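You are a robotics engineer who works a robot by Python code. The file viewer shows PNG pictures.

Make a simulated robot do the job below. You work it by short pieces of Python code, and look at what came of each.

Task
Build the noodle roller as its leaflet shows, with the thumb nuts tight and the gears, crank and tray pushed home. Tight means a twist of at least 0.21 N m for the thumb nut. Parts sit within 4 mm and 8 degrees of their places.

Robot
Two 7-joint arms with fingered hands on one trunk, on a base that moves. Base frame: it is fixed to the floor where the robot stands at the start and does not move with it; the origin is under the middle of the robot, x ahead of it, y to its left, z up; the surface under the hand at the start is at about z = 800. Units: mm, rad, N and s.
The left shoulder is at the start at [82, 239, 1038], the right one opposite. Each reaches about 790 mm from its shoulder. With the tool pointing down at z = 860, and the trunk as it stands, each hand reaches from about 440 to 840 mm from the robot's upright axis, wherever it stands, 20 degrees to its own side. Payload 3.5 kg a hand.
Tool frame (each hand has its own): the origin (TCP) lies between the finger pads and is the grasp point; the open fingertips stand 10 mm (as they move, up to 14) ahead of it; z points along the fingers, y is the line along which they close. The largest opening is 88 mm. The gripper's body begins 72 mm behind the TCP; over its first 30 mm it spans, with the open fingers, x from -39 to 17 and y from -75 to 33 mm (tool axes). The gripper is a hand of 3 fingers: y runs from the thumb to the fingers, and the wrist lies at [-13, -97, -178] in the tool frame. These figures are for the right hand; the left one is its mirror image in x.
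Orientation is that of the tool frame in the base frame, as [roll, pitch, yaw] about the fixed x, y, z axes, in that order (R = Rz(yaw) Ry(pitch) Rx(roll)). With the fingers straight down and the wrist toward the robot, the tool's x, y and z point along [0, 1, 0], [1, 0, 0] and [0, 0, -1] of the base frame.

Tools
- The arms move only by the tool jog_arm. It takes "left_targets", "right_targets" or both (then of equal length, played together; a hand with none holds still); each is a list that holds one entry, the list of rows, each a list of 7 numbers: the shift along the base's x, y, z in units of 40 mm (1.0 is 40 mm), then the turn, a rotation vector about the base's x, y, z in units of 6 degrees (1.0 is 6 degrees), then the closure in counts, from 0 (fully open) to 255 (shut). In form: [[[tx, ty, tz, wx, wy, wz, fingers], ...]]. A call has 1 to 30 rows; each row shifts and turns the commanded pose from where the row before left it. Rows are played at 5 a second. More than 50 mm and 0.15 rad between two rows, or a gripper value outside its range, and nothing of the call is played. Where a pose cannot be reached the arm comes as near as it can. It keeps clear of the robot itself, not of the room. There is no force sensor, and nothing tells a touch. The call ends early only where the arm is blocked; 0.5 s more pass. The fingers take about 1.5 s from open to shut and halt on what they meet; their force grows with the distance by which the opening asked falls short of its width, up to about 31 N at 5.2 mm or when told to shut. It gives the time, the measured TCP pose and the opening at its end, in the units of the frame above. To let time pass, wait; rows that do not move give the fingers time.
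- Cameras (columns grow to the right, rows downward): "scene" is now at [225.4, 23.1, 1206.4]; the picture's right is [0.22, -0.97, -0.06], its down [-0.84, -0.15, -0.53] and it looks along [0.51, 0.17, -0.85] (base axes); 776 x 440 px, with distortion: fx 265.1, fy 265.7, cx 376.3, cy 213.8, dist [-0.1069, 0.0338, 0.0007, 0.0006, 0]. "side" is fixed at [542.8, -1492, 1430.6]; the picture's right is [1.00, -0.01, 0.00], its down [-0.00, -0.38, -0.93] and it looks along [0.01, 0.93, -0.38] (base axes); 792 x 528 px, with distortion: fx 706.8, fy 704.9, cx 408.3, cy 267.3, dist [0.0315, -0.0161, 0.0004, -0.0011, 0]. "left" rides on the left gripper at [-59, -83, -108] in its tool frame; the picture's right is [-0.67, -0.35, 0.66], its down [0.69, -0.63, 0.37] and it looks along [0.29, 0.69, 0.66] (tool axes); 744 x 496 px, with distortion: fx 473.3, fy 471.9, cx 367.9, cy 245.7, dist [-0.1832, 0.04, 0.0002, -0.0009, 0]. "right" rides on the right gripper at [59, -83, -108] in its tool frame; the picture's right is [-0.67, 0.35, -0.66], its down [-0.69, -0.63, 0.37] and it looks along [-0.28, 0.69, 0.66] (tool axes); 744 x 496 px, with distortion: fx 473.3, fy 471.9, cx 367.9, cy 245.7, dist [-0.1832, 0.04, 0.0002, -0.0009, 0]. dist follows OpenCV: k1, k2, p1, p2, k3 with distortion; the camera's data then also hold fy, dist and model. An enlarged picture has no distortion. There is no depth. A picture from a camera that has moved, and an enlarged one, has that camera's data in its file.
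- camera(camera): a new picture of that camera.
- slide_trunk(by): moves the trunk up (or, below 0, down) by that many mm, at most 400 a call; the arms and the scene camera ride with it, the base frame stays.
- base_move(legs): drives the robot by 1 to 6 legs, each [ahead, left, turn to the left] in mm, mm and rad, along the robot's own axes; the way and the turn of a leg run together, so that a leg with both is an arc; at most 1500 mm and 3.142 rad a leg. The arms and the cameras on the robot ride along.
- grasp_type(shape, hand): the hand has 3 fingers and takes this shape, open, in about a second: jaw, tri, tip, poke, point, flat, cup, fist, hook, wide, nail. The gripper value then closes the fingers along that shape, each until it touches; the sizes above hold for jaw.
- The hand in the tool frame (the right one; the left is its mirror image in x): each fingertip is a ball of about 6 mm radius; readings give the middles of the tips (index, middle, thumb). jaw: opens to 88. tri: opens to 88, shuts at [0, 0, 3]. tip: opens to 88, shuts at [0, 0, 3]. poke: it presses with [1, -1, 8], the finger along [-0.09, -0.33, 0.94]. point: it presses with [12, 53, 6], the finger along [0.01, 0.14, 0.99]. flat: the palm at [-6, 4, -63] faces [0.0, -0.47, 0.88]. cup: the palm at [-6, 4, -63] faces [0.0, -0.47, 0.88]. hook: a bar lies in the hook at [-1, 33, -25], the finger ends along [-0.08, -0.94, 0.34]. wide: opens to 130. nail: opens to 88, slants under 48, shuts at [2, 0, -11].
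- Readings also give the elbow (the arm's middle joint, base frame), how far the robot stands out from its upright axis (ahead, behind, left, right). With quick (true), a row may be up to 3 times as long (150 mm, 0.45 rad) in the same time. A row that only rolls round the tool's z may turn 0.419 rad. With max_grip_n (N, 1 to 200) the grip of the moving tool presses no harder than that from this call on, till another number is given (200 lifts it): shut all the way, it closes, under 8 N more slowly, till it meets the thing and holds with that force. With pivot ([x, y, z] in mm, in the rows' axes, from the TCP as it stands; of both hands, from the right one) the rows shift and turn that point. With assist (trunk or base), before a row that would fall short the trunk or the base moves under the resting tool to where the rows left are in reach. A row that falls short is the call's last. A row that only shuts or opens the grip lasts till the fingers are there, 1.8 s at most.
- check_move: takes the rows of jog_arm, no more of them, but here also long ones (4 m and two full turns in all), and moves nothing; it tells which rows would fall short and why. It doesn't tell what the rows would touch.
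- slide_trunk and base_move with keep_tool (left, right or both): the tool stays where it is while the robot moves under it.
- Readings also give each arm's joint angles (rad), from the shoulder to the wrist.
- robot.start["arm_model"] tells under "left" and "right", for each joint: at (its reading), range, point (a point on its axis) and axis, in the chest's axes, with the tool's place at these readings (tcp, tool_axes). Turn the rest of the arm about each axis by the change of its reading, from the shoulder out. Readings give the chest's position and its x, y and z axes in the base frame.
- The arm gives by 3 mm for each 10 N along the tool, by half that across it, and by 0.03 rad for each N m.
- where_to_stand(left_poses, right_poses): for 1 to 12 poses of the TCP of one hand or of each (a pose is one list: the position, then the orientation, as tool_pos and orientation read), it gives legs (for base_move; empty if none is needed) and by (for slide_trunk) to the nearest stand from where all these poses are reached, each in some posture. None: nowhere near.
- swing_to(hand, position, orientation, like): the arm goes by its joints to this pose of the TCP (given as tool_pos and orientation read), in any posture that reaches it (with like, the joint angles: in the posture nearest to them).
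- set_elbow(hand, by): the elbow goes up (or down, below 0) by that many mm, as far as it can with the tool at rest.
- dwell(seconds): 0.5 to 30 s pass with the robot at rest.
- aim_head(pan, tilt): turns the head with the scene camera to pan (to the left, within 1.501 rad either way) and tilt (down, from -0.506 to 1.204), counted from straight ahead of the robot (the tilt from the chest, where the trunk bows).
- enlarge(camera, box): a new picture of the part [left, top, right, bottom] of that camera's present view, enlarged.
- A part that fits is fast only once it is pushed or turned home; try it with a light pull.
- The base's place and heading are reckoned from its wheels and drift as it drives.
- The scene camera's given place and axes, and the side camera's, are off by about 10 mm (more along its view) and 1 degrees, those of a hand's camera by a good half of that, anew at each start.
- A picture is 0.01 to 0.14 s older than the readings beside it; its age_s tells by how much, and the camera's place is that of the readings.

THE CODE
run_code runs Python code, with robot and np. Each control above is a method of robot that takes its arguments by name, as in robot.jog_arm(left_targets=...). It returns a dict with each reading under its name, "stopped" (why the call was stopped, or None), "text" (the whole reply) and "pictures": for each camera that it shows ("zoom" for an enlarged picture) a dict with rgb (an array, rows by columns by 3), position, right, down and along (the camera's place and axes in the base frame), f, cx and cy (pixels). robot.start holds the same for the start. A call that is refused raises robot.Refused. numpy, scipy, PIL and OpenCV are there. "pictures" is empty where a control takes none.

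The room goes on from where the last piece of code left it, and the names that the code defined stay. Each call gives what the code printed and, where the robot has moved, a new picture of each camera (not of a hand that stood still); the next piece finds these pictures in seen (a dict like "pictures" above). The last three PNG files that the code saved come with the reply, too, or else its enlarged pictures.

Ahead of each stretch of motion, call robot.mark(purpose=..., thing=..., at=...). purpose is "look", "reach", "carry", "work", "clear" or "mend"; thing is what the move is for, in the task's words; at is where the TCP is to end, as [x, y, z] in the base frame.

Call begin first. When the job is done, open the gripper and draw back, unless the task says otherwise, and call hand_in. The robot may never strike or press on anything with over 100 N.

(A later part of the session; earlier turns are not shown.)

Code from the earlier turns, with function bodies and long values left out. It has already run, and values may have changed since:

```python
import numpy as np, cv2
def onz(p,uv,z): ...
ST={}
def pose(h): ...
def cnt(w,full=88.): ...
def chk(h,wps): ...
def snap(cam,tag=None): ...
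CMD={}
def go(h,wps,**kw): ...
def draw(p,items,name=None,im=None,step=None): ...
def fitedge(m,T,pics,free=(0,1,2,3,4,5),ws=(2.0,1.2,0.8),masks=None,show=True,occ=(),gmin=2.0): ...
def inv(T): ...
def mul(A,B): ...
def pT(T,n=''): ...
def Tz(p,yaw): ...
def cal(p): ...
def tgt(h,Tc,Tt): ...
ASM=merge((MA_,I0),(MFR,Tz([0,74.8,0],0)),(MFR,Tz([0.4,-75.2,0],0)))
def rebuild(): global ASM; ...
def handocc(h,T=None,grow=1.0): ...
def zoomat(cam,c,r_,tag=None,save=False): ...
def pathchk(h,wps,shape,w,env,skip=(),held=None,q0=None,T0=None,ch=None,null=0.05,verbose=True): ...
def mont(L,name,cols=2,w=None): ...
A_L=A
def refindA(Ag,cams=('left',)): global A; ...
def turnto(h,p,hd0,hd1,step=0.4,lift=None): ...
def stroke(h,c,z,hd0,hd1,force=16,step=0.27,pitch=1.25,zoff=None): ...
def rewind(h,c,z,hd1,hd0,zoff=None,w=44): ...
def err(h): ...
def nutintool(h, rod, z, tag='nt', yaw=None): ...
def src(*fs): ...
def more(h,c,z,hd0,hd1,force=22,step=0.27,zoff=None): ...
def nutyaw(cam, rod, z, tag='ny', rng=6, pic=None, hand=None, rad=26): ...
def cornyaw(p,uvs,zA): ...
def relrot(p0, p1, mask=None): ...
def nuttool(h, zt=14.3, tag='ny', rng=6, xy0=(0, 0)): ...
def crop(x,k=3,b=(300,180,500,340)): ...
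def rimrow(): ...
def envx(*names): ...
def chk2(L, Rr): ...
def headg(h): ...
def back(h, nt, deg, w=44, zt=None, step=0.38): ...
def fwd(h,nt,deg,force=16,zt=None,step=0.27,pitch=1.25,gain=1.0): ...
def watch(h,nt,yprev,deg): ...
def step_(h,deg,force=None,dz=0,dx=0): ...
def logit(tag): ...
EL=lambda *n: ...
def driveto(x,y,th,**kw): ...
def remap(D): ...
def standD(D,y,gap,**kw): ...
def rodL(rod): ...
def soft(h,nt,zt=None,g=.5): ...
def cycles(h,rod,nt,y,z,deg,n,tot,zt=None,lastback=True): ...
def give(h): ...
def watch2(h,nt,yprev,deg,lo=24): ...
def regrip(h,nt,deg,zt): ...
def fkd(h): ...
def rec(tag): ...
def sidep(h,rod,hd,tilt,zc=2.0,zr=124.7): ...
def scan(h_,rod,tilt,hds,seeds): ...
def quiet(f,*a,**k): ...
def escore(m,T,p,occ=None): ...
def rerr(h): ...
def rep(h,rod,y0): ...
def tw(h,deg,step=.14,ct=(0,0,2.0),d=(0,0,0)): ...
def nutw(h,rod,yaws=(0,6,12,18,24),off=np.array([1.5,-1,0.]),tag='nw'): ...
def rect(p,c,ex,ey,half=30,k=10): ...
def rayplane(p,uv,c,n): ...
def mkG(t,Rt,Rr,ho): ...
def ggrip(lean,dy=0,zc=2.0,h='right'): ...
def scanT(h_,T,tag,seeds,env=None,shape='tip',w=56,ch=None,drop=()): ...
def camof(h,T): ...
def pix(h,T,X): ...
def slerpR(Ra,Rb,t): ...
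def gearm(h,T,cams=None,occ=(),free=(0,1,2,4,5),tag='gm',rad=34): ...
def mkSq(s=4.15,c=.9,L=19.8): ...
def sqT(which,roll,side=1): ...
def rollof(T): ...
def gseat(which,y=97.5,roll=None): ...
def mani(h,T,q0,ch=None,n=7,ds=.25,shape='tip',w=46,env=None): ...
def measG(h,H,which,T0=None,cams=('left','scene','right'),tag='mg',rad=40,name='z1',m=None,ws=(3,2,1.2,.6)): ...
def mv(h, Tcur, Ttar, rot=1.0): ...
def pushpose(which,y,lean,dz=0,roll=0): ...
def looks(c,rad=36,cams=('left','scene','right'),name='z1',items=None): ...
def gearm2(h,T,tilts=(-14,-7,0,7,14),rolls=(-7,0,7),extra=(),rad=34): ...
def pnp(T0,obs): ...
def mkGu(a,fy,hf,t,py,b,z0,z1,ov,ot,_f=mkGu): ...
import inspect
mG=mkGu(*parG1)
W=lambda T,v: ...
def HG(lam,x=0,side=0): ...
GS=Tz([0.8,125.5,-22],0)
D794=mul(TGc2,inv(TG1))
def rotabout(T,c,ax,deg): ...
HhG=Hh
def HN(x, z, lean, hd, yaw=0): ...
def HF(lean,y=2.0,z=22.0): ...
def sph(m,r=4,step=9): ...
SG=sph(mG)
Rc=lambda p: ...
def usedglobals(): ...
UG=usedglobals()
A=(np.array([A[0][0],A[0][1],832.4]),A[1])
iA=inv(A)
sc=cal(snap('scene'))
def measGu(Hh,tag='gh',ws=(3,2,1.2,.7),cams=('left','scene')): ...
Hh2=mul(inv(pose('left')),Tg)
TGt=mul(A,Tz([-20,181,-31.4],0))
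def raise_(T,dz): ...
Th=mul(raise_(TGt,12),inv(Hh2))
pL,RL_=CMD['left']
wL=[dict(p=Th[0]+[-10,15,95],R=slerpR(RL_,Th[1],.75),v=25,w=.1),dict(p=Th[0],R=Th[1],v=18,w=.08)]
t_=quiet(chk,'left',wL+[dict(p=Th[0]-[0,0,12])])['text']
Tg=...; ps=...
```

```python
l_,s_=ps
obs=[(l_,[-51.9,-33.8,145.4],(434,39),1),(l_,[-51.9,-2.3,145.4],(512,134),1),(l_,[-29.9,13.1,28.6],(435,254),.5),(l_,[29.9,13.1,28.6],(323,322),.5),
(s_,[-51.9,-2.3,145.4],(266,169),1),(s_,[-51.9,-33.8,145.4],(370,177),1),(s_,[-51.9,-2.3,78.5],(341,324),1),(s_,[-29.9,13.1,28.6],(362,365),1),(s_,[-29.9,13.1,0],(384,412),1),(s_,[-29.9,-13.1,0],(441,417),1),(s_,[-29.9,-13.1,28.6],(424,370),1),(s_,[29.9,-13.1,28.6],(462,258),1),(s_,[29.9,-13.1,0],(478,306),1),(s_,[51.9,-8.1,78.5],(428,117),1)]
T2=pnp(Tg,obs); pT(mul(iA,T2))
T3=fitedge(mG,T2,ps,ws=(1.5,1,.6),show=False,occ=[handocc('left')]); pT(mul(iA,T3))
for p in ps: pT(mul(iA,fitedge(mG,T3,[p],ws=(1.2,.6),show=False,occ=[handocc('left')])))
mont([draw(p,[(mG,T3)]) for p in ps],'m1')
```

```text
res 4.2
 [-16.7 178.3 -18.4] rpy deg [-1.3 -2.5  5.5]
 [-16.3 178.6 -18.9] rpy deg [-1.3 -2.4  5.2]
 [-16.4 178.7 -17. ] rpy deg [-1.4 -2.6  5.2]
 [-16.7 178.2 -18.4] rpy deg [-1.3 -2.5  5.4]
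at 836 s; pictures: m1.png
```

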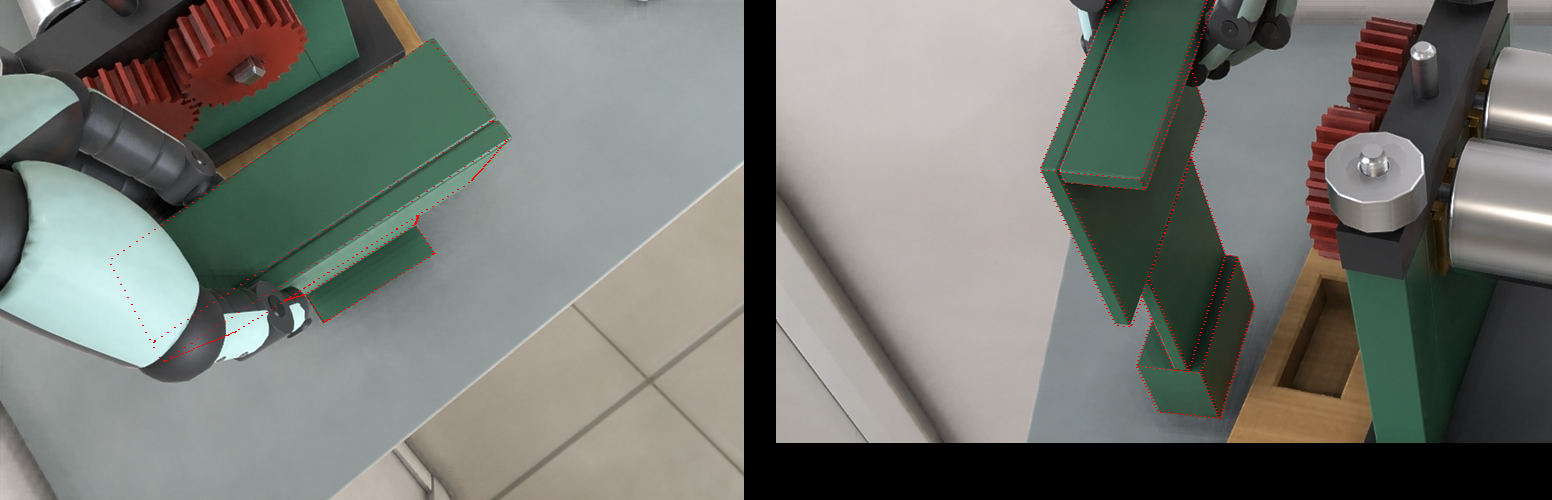

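```python
Hh3=mul(inv(pose('left')),T3)
TGt=mul(A,Tz([-16,190,-31.4],3))
Ts=tgt('left',T3,TGt); zt=Ts[1][:,2]
Tf=mul(TGt,HF(35,2,22.5))
envR=dict(envx('guard'),g=(mG,TGt))
pre=Tf[0]-Tf[1][:,2]*30
wRel=[dict(p=Ts[0],g=cnt(60)),dict(p=Ts[0]-zt*45,v=15)]
mid=W(TGt,[0,55,175]); mid2=W(TGt,[0,75,105])
wRe2=[dict(p=mid,R=slerpR(Ts[1],Tf[1],.4),g=cnt(76),v=25),dict(p=mid2,R=slerpR(Ts[1],Tf[1],.85),v=25),dict(p=pre,R=Tf[1],v=25)]
qq,T_=pathchk('left',[dict(p=Ts[0],R=Ts[1])],'jaw',12,envx('guard'),held=(SG,Hh3))
qq,T_=pathchk('left',wRel+wRe2+[dict(p=Tf[0])],'jaw',60,envR,q0=qq,T0=T_)
qq,T_=pathchk('left',wRel[:2],'jaw',60,envx('guard'),T0=Ts)
```

```text
wp 0 [ 522. 1000.  932.] (20.8, 'asm', 'middle') (0.4, 'table', 'part') m 0.32 e 0 [ 1.77  0.61 -1.05  0.86  2.54 -2.37 -0.03] [ 312. 1099. 1079.]
  wp 0 [ 522. 1000.  932.] (15.5, 'g', 'index')  m 0.32 e 0 [ 1.77  0.62 -1.06  0.86  2.54 -2.36 -0.04] [ 312. 1099. 1080.]
  wp 1 [533. 978. 970.] (6.2, 'asm', 'middle')  m 0.23 e 0 [ 1.9   0.52 -1.09  0.66  2.63 -2.45 -0.03] [ 319. 1060. 1108.]
  wp 2 [ 502. 1065.  976.] (-3.1, 'g', 'mtip')  m 0.23 e 0 [ 1.64  1.   -0.92  1.13  2.57 -2.01  0.26] [ 253. 1207. 1083.]
  wp 3 [ 503. 1085.  906.] (20.8, 'g', 'itip')  m 0.34 e 0 [ 1.15  1.23 -0.68  1.53  2.17 -1.24  0.54] [ 165. 1277. 1019.]
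  wp 4 [ 501. 1031.  851.] (16.6, 'g', 'itip')  m 0.75 e 0 [ 1.01  1.2  -0.73  1.76  1.71 -0.87  0.92] [ 152. 1278.  987.]
  wp 5 [ 500. 1014.  826.] (7.3, 'g', 'ttip')  m 0.75 e 0 [ 0.99  1.14 -0.76  1.77  1.6  -0.84  0.96] [ 157. 1271.  971.]
  wp 0 [ 522. 1000.  932.] (16.3, 'asm', 'middle')  m 0.32 e 0 [ 1.77  0.61 -1.05  0.86  2.54 -2.37 -0.03] [ 312. 1099. 1079.]
  wp 1 [533. 978. 970.] (6.2, 'asm', 'middle')  m 0.23 e 0 [ 1.89  0.52 -1.09  0.66  2.63 -2.45 -0.03] [ 319. 1060. 1107.]
at 836 s; pictures: none, as the robot has not moved
```

```python
Rg=TGt[1]
wRel=[dict(p=Ts[0],g=cnt(72)),dict(p=Ts[0]+Rg@[0,-10,22],v=12),dict(p=Ts[0]+Rg@[0,-6,58],v=20)]
mid=W(TGt,[0,60,190]); mid2=W(TGt,[0,78,110])
wRe2=[dict(p=mid,R=slerpR(Ts[1],Tf[1],.35),g=cnt(78),v=25),dict(p=mid2,R=slerpR(Ts[1],Tf[1],.85),v=25),dict(p=pre,R=Tf[1],v=25)]
for e_ in ({'g':(mG,TGt)},envx('guard')):
    qq,T_=pathchk('left',wRel+wRe2+[dict(p=Tf[0])],'jaw',72,e_,T0=Ts)
print(quiet(chk,'left',[dict(p=Ts[0],R=Ts[1])]+wRel+wRe2+[dict(p=Tf[0])])['text'][:100])
```

```text
wp 0 [ 522. 1000.  932.] (18.3, 'g', 'index')  m 0.32 e 0 [ 1.77  0.61 -1.05  0.86  2.54 -2.37 -0.03] [ 312. 1099. 1079.]
  wp 1 [522. 990. 954.] (17.0, 'g', 'mtip')  m 0.25 e 0 [ 1.83  0.6  -1.08  0.83  2.61 -2.4  -0.  ] [ 313. 1090. 1095.]
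  wp 2 [522. 994. 990.] (11.0, 'g', 'mtip')  m 0.13 e 0 [ 1.92  0.61 -1.14  0.76  2.73 -2.47  0.02] [ 312. 1083. 1120.]
  wp 3 [ 502. 1070.  991.] (13.0, 'g', 'mtip')  m 0.14 e 0 [ 1.72  0.99 -0.99  1.06  2.65 -2.1   0.21] [ 259. 1197. 1100.]
  wp 4 [ 503. 1088.  911.] (28.9, 'g', 'itip')  m 0.26 e 0 [ 1.18  1.26 -0.72  1.53  2.2  -1.22  0.52] [ 164. 1279. 1028.]
  wp 5 [ 501. 1031.  851.] (17.2, 'g', 'itip')  m 0.72 e 0 [ 1.04  1.22 -0.79  1.76  1.72 -0.83  0.91] [ 153. 1279.  996.]
  wp 6 [ 500. 1014.  826.] (8.3, 'g', 'mtip')  m 0.75 e 0 [ 1.02  1.17 -0.82  1.77  1.61 -0.8   0.96] [ 158. 1273.  981.]
  wp 0 [ 522. 1000.  932.] (14.9, 'asm', 'middle')  m 0.32 e 0 [ 1.77  0.61 -1.05  0.86  2.54 -2.37 -0.03] [ 312. 1099. 1079.]
  wp 1 [522. 990. 954.] (5.2, 'asm', 'middle')  m 0.25 e 0 [ 1.83  0.6  -1.08  0.83  2.61 -2.4  -0.  ] [ 313. 1090. 1095.]
  wp 2 [522. 994. 990.] (12.3, 'asm', 'middle')  m 0.13 e 0 [ 1.92  0.61 -1.14  0.76  2.73 -2.47  0.02] [ 312. 1083. 1120.]
  wp 3 [ 502. 1070.  991.] (37.6, 'asm', 'middle')  m 0.14 e 0 [ 1.72  0.99 -0.99  1.06  2.65 -2.1   0.21] [ 259. 1197. 1100.]
  wp 4 [ 503. 1088.  911.] (97.8, 'table', 'mtip')  m 0.26 e 0 [ 1.18  1.26 -0.72  1.53  2.2  -1.22  0.52] [ 164. 1279. 1028.]
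  wp 5 [ 501. 1031.  851.] (36.2, 'table', 'mtip')  m 0.72 e 0 [ 1.04  1.22 -0.79  1.76  1.72 -0.83  0.91] [ 153. 1279.  996.]
  wp 6 [ 500. 1014.  826.] (11.6, 'table', 'mtip')  m 0.75 e 0 [ 1.02  1.17 -0.82  1.77  1.61 -0.8   0.96] [ 158. 1273.  981.]
every row is in reach
left fingertips at the last pose, as now bent (base frame): [[508.0, 1010.0, 8
at 838 s; pictures: scene, side
```

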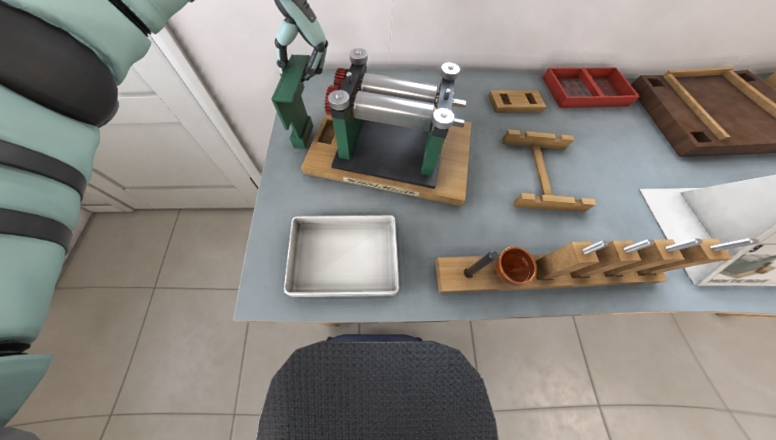

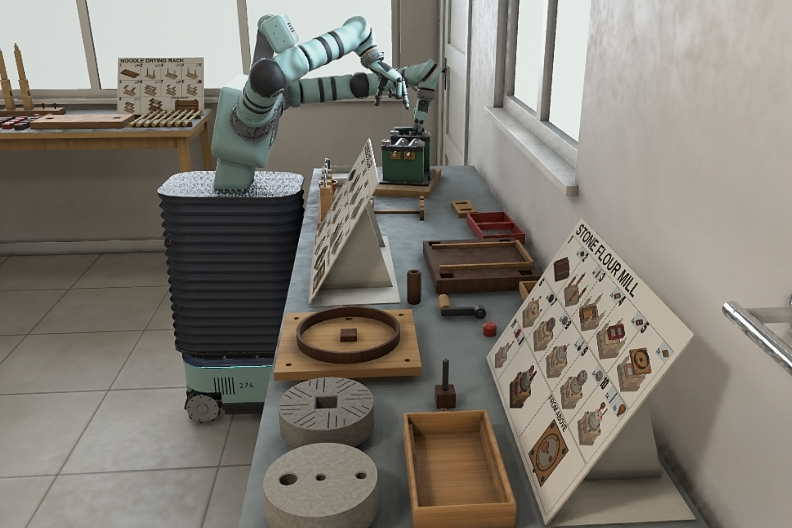

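```python
go('left',[dict(p=Ts[0]+[0,0,4],R=Ts[1],v=5,w=.03),dict(p=Ts[0]+[0,0,-0.5],v=2.5)])
def measGu(Tg,tag='gh',ws=(1.5,1,.6),cams=('left','scene'),h='left'):
    ps=[cal(zoomat(c,W(Tg,[0,-10,75]),95,tag+c)) for c in cams]
    T=fitedge(mG,Tg,ps,ws=ws,show=False,occ=[handocc(h)]); 
    mont([draw(p,[(mG,T)]) for p in ps],'m1'); return T,ps
T4,ps=measGu(mul(pose('left'),Hh3)); pT(mul(iA,T4)); pT(mul(inv(pose('left')),T4)); pT(Hh3)
```

```text
left p [ 521.1 1002.5  930.9] y [ 0.004 -0.863 -0.505] z [-0.239  0.489 -0.839] w 11.7 q [ 1.76  0.63 -1.04  0.9   2.54 -2.37 -0.01] elb [ 309. 1108. 1078.]
t 841.8 base [-56.9, 769.5, 0.138] chest [-4.3, 774.4, 1057.3]
   left meas-cmd [-0.8  2.6 -0.5] [ 0.08 -0.09  0.12]
 [-13.1 193.6 -35.1] rpy deg [-0.   0.3  2.5]
 [ 11.4  57.8 121.8] rpy deg [150.3  14.8   2.6]
 [  8.1  56.  119.9] rpy deg [150.5  14.7   2.1]
at 842 s; pictures: scene, left, side, m1.png
```

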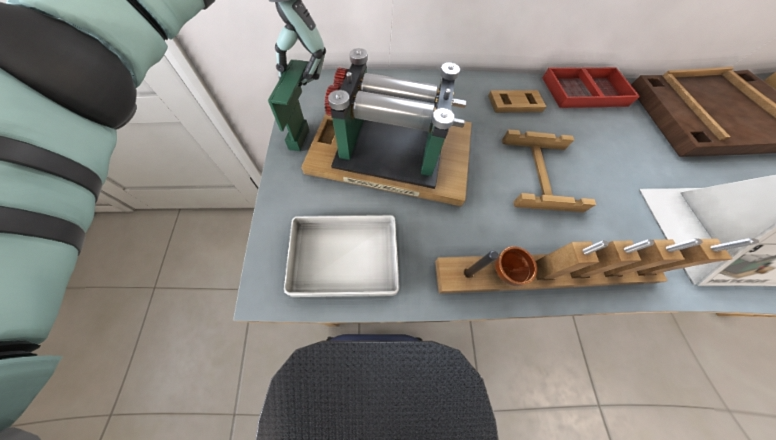

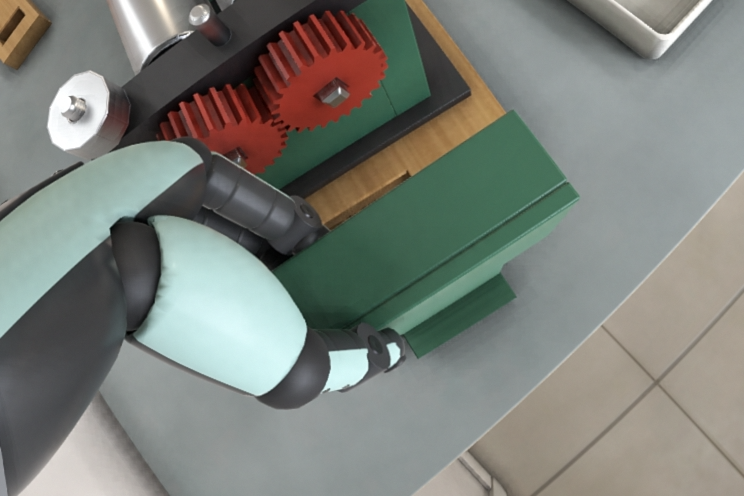

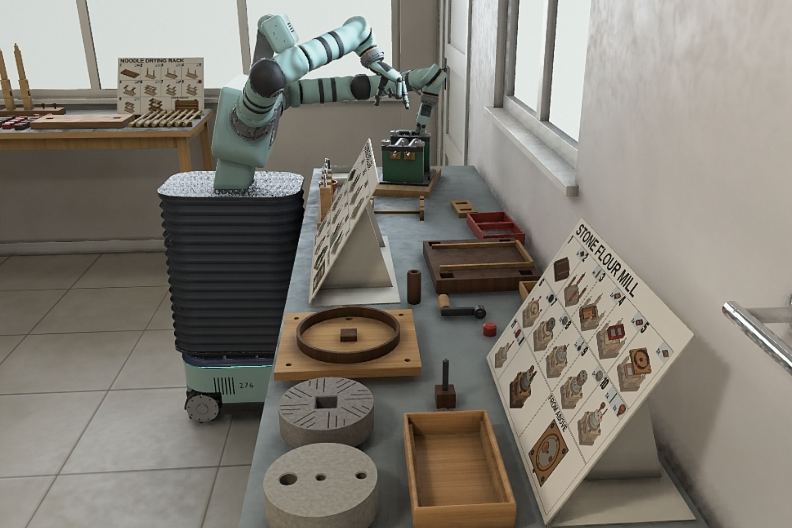

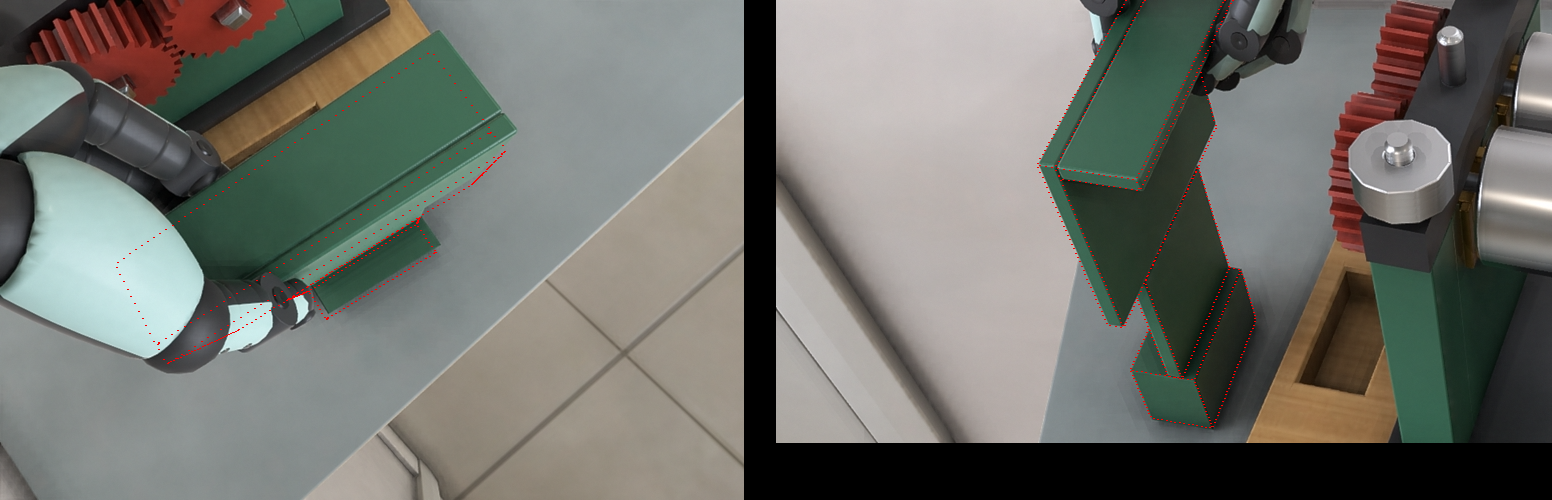

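```python
pT(mul(iA,mul(pose('left'),Hh3)))
go('left',[dict(d=[0,0,-1.0],v=2.5),dict(d=[0,0,0],g=cnt(17),gnow=True),dict(d=[0,0,0],g=cnt(26),gnow=True),dict(d=[0,0,0],g=cnt(70),gnow=True)])
T4,ps=measGu(mul(mul(A,Tz([-15.5,192,-31.4],2.5)),(np.zeros(3),np.eye(3))),ws=(2.5,1.5,.7)); pT(mul(iA,T4))
```

```text
[-15.9 193.5 -32. ] rpy deg [0.2 0.2 3. ]
left p [ 521.  1000.8  930.2] y [ 0.003 -0.862 -0.506] z [-0.24   0.491 -0.838] w 67.1 q [ 1.76  0.63 -1.05  0.9   2.54 -2.37 -0.01] elb [ 308. 1107. 1078.]
t 846.2 base [-56.9, 769.5, 0.138] chest [-5.3, 775.1, 1057.5]
   left meas-cmd [-0.9  0.9 -0.2] [ 0.18 -0.01  0.1 ]
 [-13.9 190.6 -32.1] rpy deg [ 0.  -0.   1.7]
at 846 s; pictures: scene, left, side, m1.png
```

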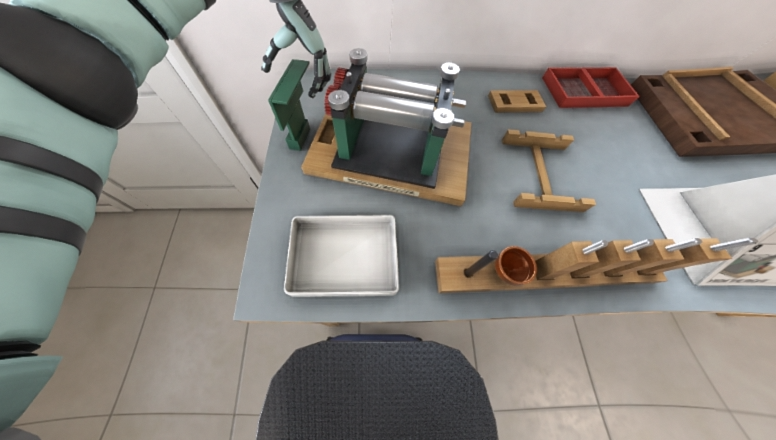

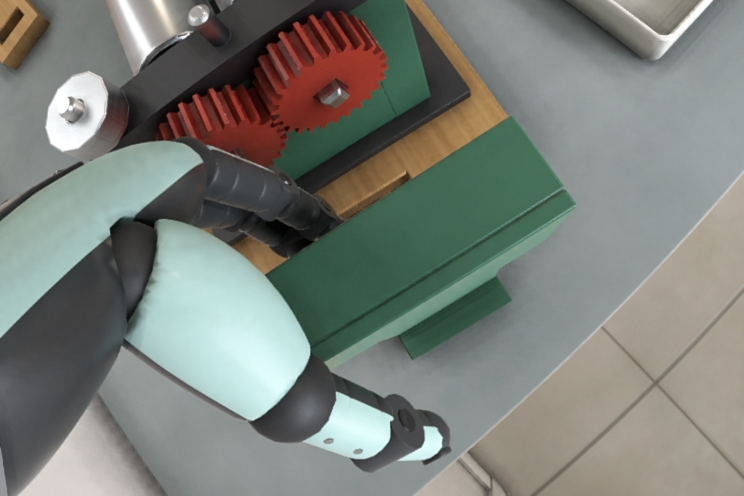

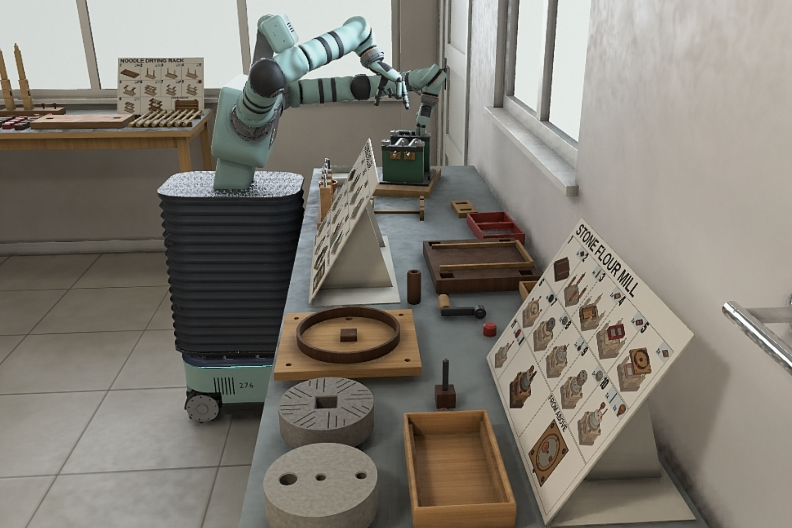

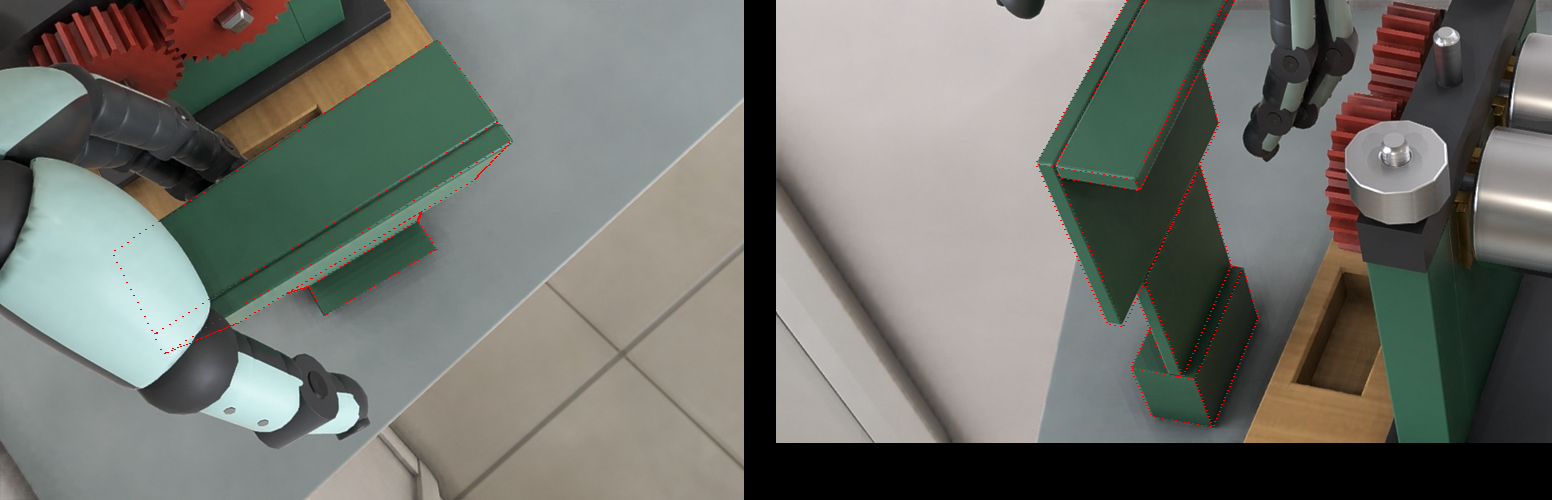

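```python
TGt=mul(A,Tz([-13.9,190.6,-31.7],1.7)); Rg=TGt[1]; Ts=CMD['left']
Tf=mul(TGt,HF(35,2,22.8)); pre=Tf[0]-Tf[1][:,2]*14
wRel=[dict(p=Ts[0]+Rg@[0,-6,22],v=14),dict(p=Ts[0]+Rg@[0,-6,60],R=slerpR(Ts[1],Tf[1],.06),v=22)]
mid=W(TGt,[0,60,192]); mid2=W(TGt,[0,78,110])
wRe2=[dict(p=mid,R=slerpR(Ts[1],Tf[1],.38),g=cnt(78),v=28),dict(p=mid2,R=slerpR(Ts[1],Tf[1],.88),v=28),dict(p=Tf[0]-Tf[1][:,2]*45,R=Tf[1],v=28),dict(p=pre,v=16)]
for e_ in ({'g':(mG,TGt)},envx('guard')):
    qq,T_=pathchk('left',wRel+wRe2,'jaw',67,e_)
t_=quiet(chk,'left',wRel+wRe2+[dict(p=Tf[0])])['text']; print(t_[:100])
print([W(inv(TGt),W(pose('left'),t)).round(1) for t in ST['left_fingertips']])
```

```text
wp 0 [522. 994. 952.] (12.1, 'g', 'itip')  m 0.26 e 0 [ 1.82  0.6  -1.07  0.82  2.6  -2.41 -0.  ] [ 312. 1091. 1093.]
  wp 1 [522. 994. 990.] (6.2, 'g', 'mtip')  m 0.16 e 0 [ 1.9   0.63 -1.1   0.77  2.7  -2.42  0.07] [ 309. 1091. 1117.]
  wp 2 [ 506. 1071.  993.] (15.0, 'g', 'mtip')  m 0.17 e 0 [ 1.7   0.98 -0.95  1.04  2.63 -2.1   0.24] [ 260. 1197. 1097.]
  wp 3 [ 507. 1089.  911.] (31.3, 'g', 'itip')  m 0.28 e 0 [ 1.15  1.23 -0.68  1.52  2.18 -1.22  0.54] [ 164. 1278. 1021.]
  wp 4 [ 504. 1040.  863.] (24.4, 'g', 'itip')  m 0.75 e 0 [ 1.03  1.21 -0.73  1.72  1.8  -0.9   0.85] [ 153. 1279.  994.]
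  wp 5 [ 503. 1023.  838.] (9.0, 'g', 'mtip')  m 0.78 e 0 [ 1.01  1.16 -0.76  1.73  1.7  -0.86  0.89] [ 157. 1273.  979.]
  wp 0 [522. 994. 952.] (9.7, 'asm', 'middle')  m 0.26 e 0 [ 1.82  0.6  -1.07  0.82  2.6  -2.41 -0.  ] [ 312. 1091. 1093.]
  wp 1 [522. 994. 990.] (15.9, 'asm', 'middle')  m 0.16 e 0 [ 1.9   0.63 -1.1   0.77  2.7  -2.42  0.07] [ 309. 1091. 1117.]
  wp 2 [ 506. 1071.  993.] (41.7, 'asm', 'mtip')  m 0.17 e 0 [ 1.7   0.98 -0.95  1.04  2.63 -2.1   0.24] [ 260. 1197. 1097.]
  wp 3 [ 507. 1089.  911.] (97.8, 'table', 'mtip')  m 0.28 e 0 [ 1.15  1.23 -0.68  1.52  2.18 -1.22  0.54] [ 164. 1278. 1021.]
  wp 4 [ 504. 1040.  863.] (48.4, 'table', 'mtip')  m 0.75 e 0 [ 1.03  1.21 -0.73  1.72  1.8  -0.9   0.85] [ 153. 1279.  994.]
  wp 5 [ 503. 1023.  838.] (23.0, 'table', 'mtip')  m 0.78 e 0 [ 1.01  1.16 -0.76  1.73  1.7  -0.86  0.89] [ 157. 1273.  979.]
every row is in reach
left fingertips at the last pose, as now bent (base frame): [[543.0, 1007.0, 8
[array([ 16. , -42.7, 108.3]), array([ 29. , -40.3, 104.8]), array([ 16.9,  28.2, 149.7])]
at 848 s; pictures: scene, side
```

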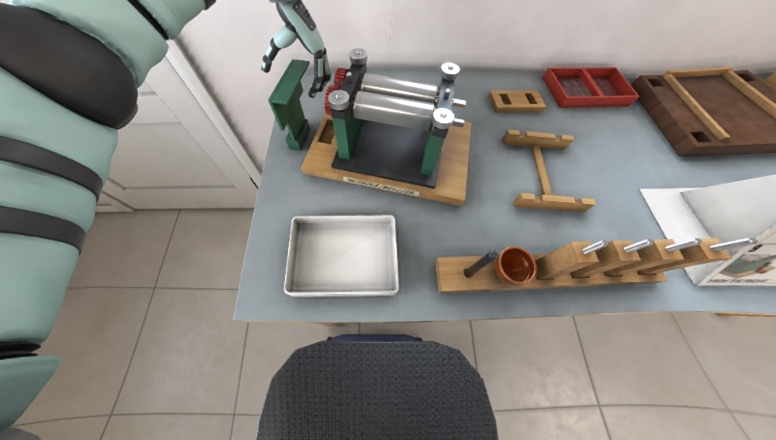

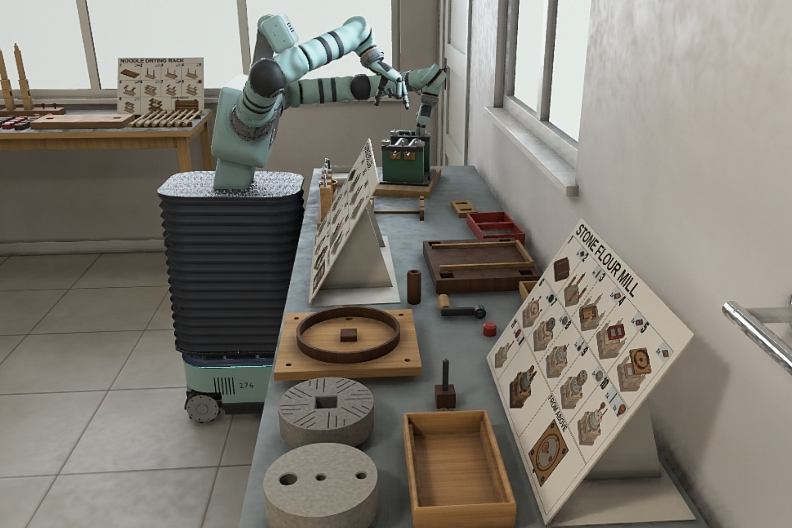

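```python
wRel=[dict(p=Ts[0]+Rg@[0,-8,20],v=11),dict(p=Ts[0]+Rg@[0,-13,64],R=slerpR(Ts[1],Tf[1],.06),v=20)]
qq,T_=pathchk('left',wRel+wRe2[:1],'jaw',67,dict(envx('guard'),g=(mG,TGt)))
t_=quiet(chk,'left',wRel+wRe2+[dict(p=Tf[0])])['text']; print(t_[:60])
if 'every row' in t_[:40]:
    robot.mark(purpose='mend',thing='guard',at=Tf[0].tolist())
    go('left',wRel+wRe2)
    ps=[cal(snap('left')),cal(zoomat('scene',W(TGt,[0,-10,75]),95,'ghs'))]
    T5=fitedge(mG,TGt,ps,ws=(2,1.2,.6),free=(0,1,2,5),show=False,occ=[handocc('left')]); pT(mul(iA,T5))
    T6=fitedge(mG,T5,ps[:1],ws=(1.5,.6),free=(0,1,2,5),show=False,occ=[handocc('left')]); pT(mul(iA,T6))
    mont([draw(p,[(mG,T5)]) for p in ps],'m1')
```

```text
wp 0 [521. 992. 950.] (7.6, 'asm', 'middle')  m 0.27 e 0 [ 1.82  0.6  -1.07  0.82  2.59 -2.4  -0.  ] [ 313. 1091. 1092.]
  wp 1 [521. 987. 994.] (9.9, 'g', 'mtip')  m 0.15 e 0 [ 1.91  0.61 -1.1   0.76  2.71 -2.43  0.08] [ 310. 1087. 1120.]
  wp 2 [ 506. 1071.  993.] (18.7, 'g', 'mtip')  m 0.16 e 0 [ 1.7   0.98 -0.95  1.04  2.63 -2.1   0.24] [ 260. 1197. 1097.]
every row is in reach
left fingertips at the last pose, as n
left p [ 501.9 1023.2  837. ] y [ 0.998 -0.055  0.003] z [-0.029 -0.574 -0.818] w 75.4 q [ 1.08  1.22 -0.87  1.76  1.7  -0.77  0.9 ] elb [ 158. 1280. 1001.]
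t 855.9 base [-56.9, 769.5, 0.138] chest [-5.0, 775.8, 1057.4]
   left meas-cmd [-1.   0.5 -0.8] [-0.07 -0.16  0.16]
 [-13.4 190.3 -31.9] rpy deg [0.  0.  1.4]
 [-12.2 189.8 -33.5] rpy deg [0.  0.  1.6]
at 856 s; pictures: scene, left, side, m1.png
```

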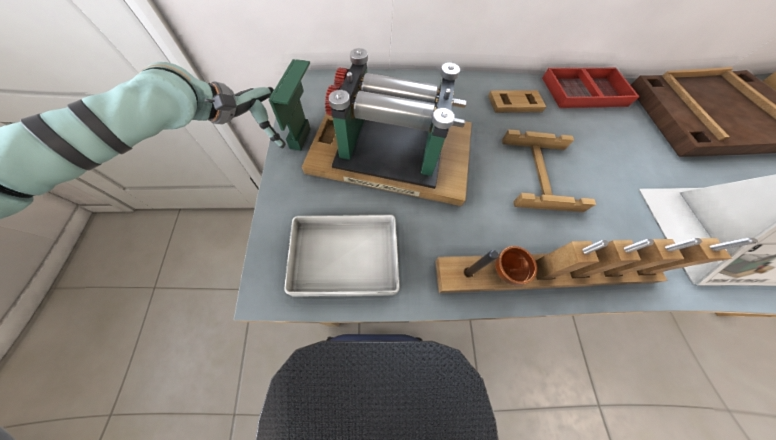

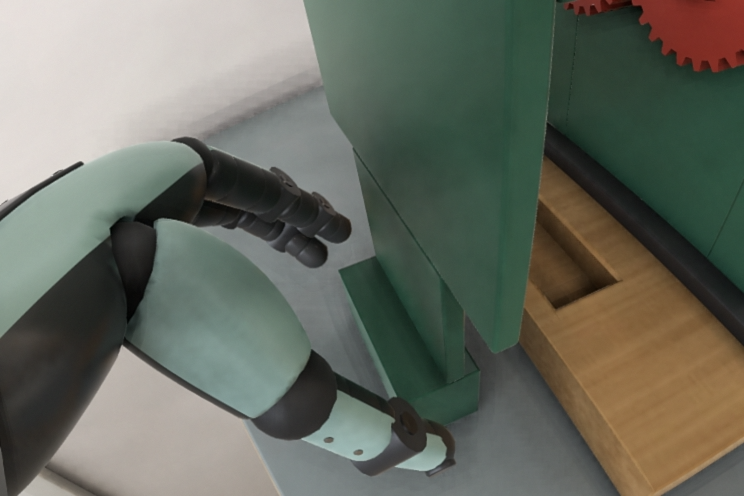

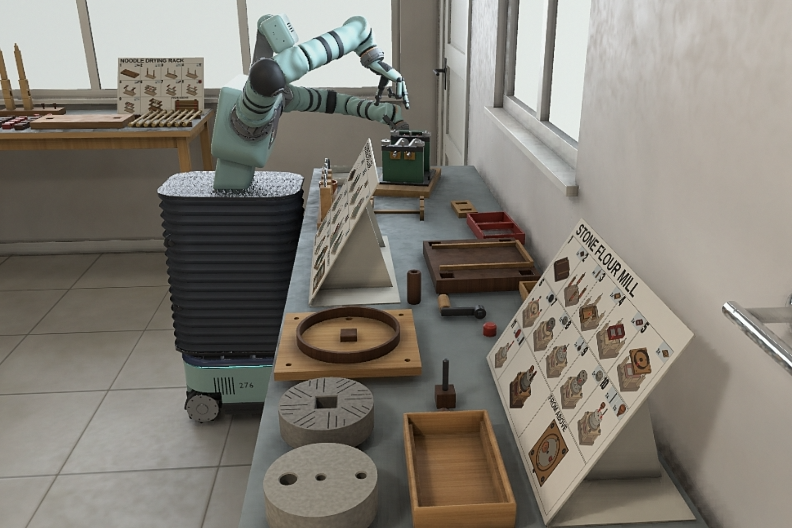

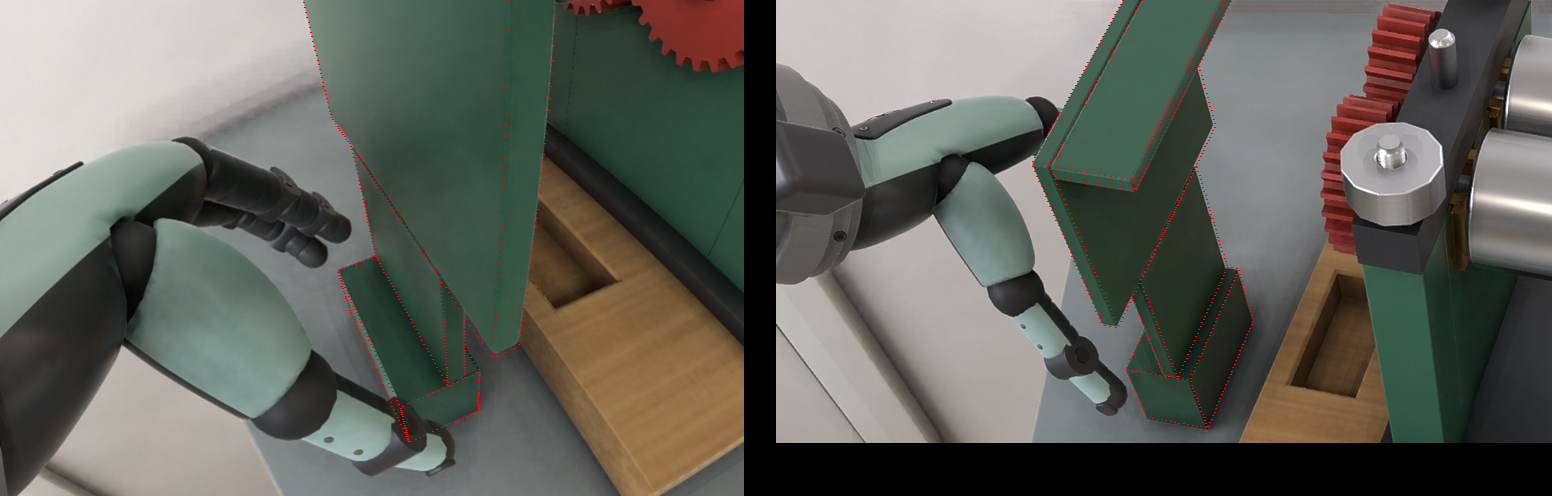

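```python
Tf=mul(T5,HF(35,1.0,22.0)); e_=pose('left')[0]-CMD['left'][0]
go('left',[dict(p=Tf[0]-e_*.5,R=Tf[1],v=7,g=cnt(68)),dict(d=[0,0,0],g=255,gnow=True,n=3)],max_grip_n=16)
print([W(inv(T5),W(pose('left'),t)).round(1) for t in ST['left_fingertips']])
def measGu(Tg,tag='gh',ws=(1.5,1,.6),free=(0,1,2,3,4,5)):
    ps=[cal(snap('left')),cal(zoomat('scene',W(Tg,[0,-10,65]),95,tag+'s'))]
    T=fitedge(mG,Tg,ps,ws=ws,free=free,show=False,occ=[handocc('left'),(ASM,A)]); 
    mont([draw(p,[(mG,T)]) for p in ps],'m1'); return T,ps
T6,ps=measGu(T5,ws=(2,1.2,.6)); pT(mul(iA,T6))
```

```text
left p [ 502.2 1015.5  826.9] y [ 0.998 -0.062  0.002] z [-0.034 -0.573 -0.819] w 56.5 q [ 1.08  1.19 -0.89  1.76  1.66 -0.76  0.91] elb [ 160. 1280.  992.]
t 860.7 base [-56.9, 769.5, 0.138] chest [-4.8, 775.7, 1057.3]
   left meas-cmd [-1.2  2.4  1.1] [-0.02 -0.12  0.08]
[array([30.9,  0.1, 27.2]), array([30.3, 10.1, 19.9]), array([-36.6,   3.1,  23.1])]
 [-16.8 189.6 -31.4] rpy deg [-0.1 -0.2  2.4]
at 861 s; pictures: scene, left, side, m1.png
```

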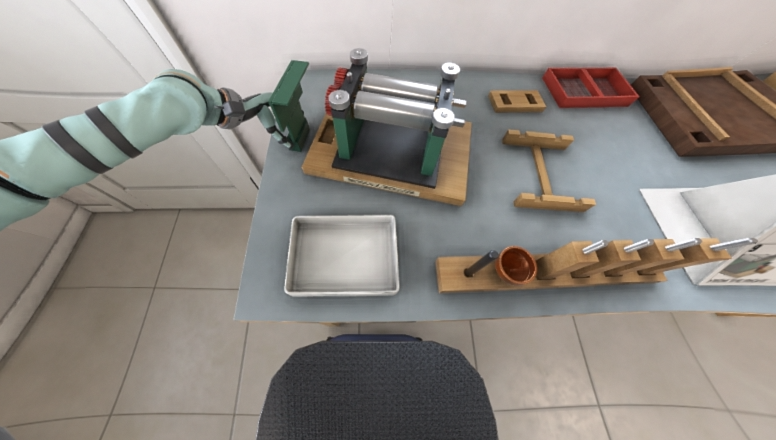

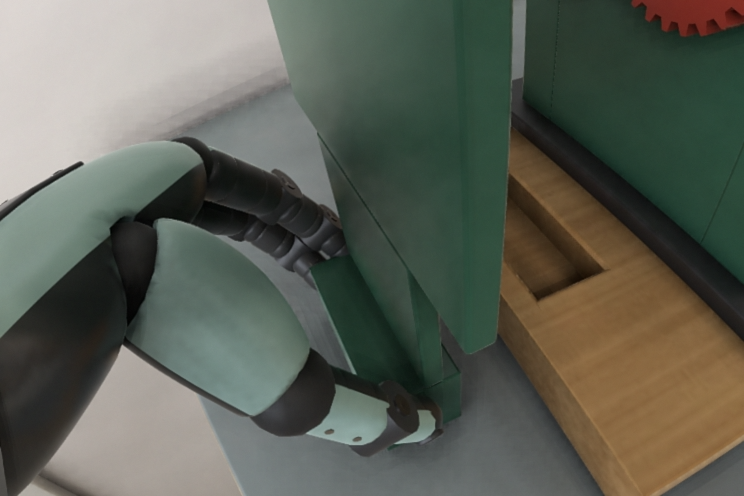

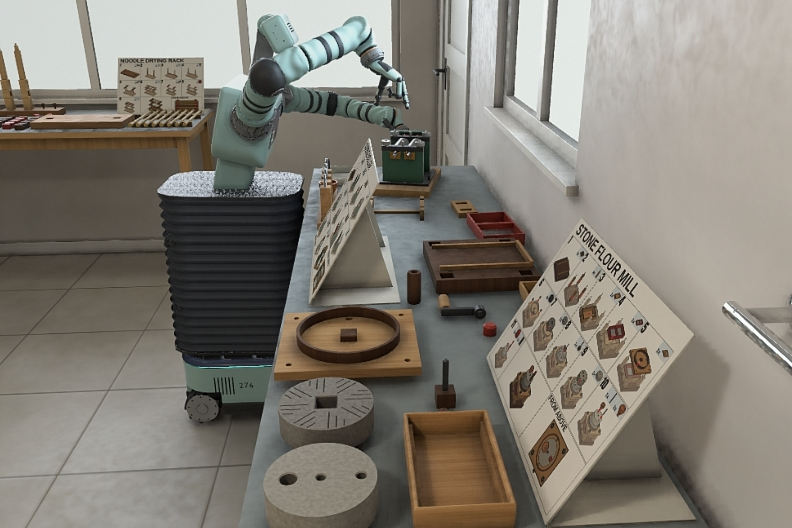

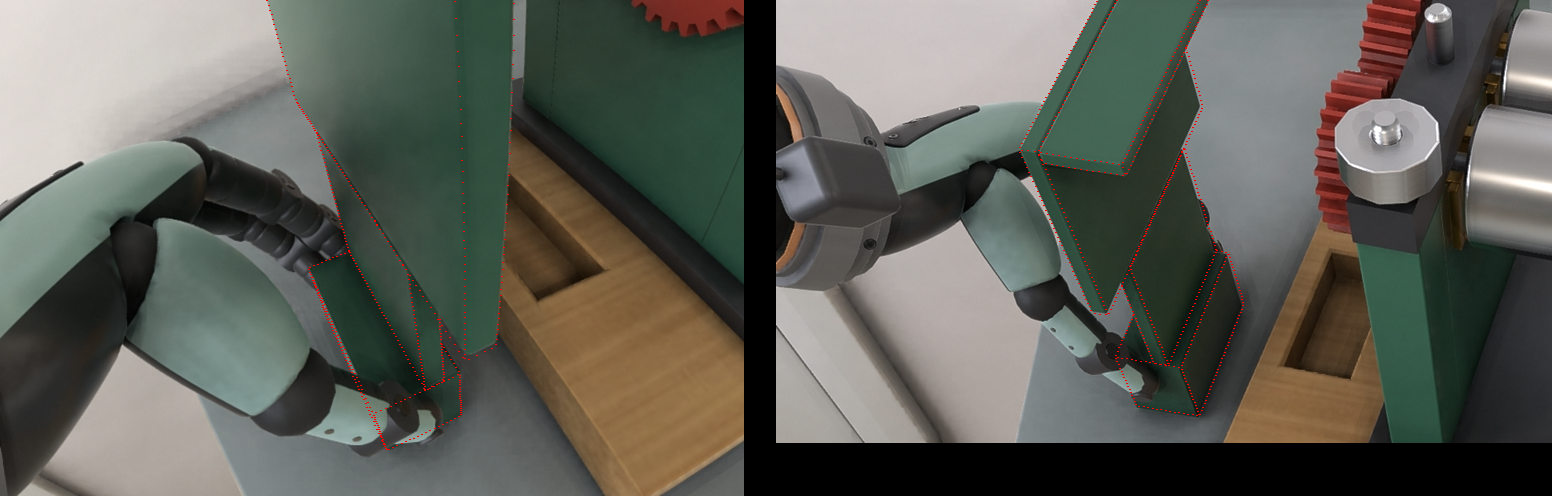

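```python
Hh4=mul(inv(pose('left')),T6)
robot.mark(purpose='carry',thing='guard',at=mul(mul(A,GS),inv(Hh4))[0].tolist())
go('left',[dict(d=[0,0,8],v=4),dict(d=list(A[1]@[2,-6,21]),v=8)])
T7,ps=measGu(mul(pose('left'),Hh4),ws=(2,1.2,.6)); pT(mul(iA,T7)); Hh5=mul(inv(pose('left')),T7); pT(Hh4); pT(Hh5)
```

```text
left p [ 503.3 1009.2  855.2] y [ 0.998 -0.065  0.001] z [-0.036 -0.572 -0.82 ] w 56.3 q [ 1.13  1.21 -0.88  1.79  1.69 -0.81  0.97] elb [ 164. 1274. 1004.]
t 862.3 base [-56.9, 769.5, 0.138] chest [-4.6, 775.9, 1057.3]
   left meas-cmd [-1.5  2.3  0.4] [ 0.04 -0.08 -0.07]
 [-15.5 183.1  -3.3] rpy deg [-0.2  0.3  2.2]
 [10.2 -2.7 24.5] rpy deg [-145.1    0.6   89.2]
 [ 9.9 -2.9 24.8] rpy deg [-145.3    0.2   89.1]
at 862 s; pictures: scene, left, side, m1.png
```

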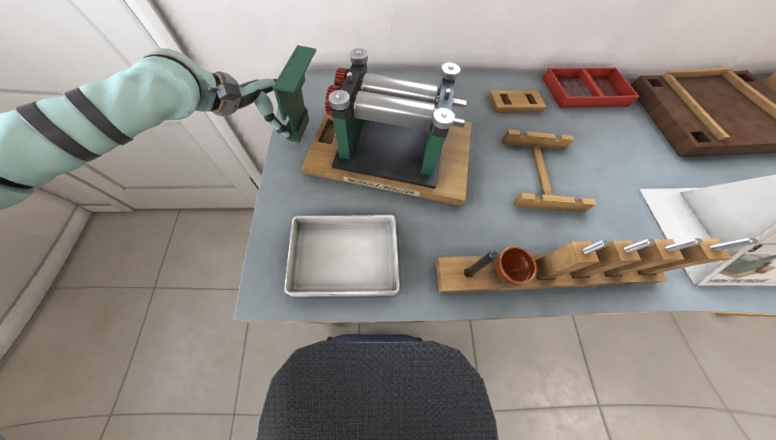

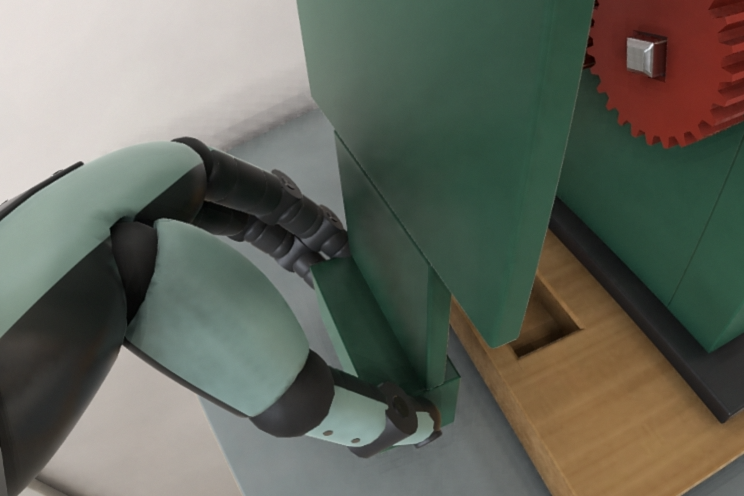

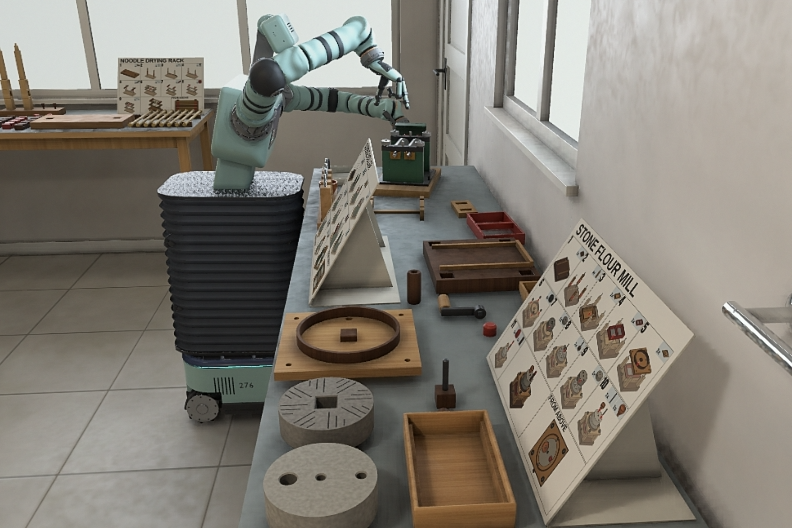

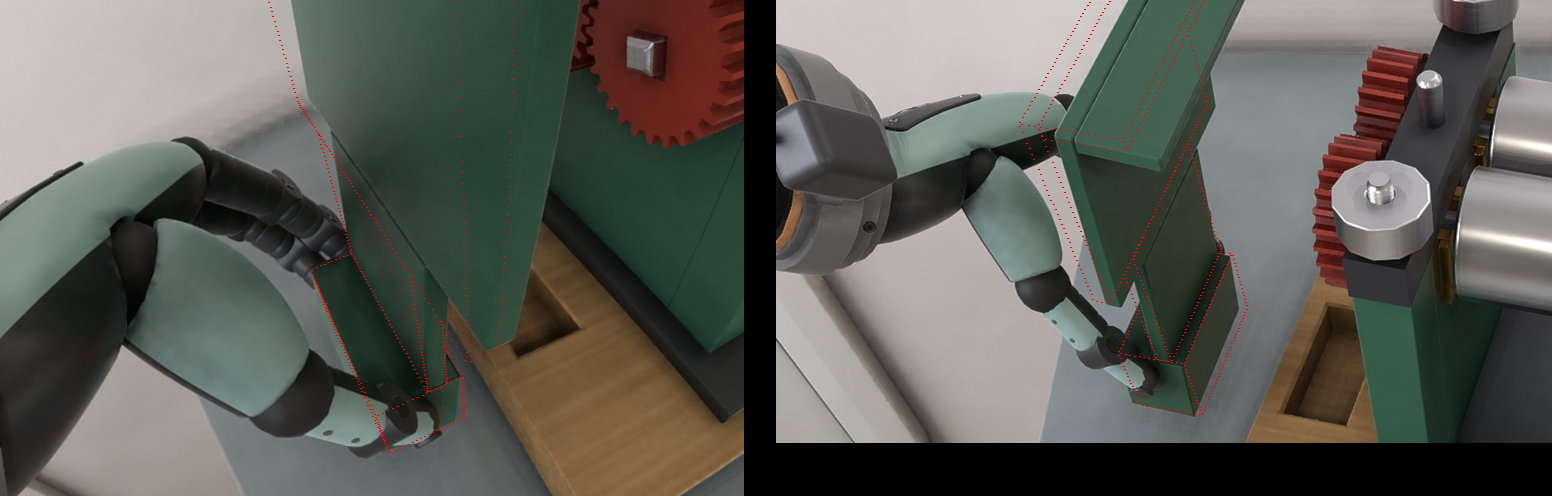

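```python
go('left',[dict(d=[0,0,0],g=255,gnow=True)],max_grip_n=28)
def fitGu(Tg,ps,rng=np.arange(-3,14,1.5)):
    best=None; occ=[handocc('left'),(ASM,A)]
    sc_=[]
    for d in rng:
        T=rotabout(Tg,[0,4,22],[1,0,0],d); sc_.append((sum(escore(mG,T,p) for p in ps),d))
    return sc_
ps=[cal(snap('left')),cal(zoomat('scene',W(T7,[0,-10,65]),95,'ghs'))]
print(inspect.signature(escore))
mont([draw(p,[(mG,rotabout(T7,[0,4,22],[1,0,0],5))]) for p in ps],'m1')
```

```text
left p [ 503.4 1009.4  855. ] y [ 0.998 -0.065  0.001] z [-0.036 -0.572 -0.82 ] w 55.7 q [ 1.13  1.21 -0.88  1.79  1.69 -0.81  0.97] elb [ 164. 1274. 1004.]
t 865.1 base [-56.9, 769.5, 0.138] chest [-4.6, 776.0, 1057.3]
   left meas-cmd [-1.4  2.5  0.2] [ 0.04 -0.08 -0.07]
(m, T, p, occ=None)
at 865 s; pictures: scene, side, m1.png
```

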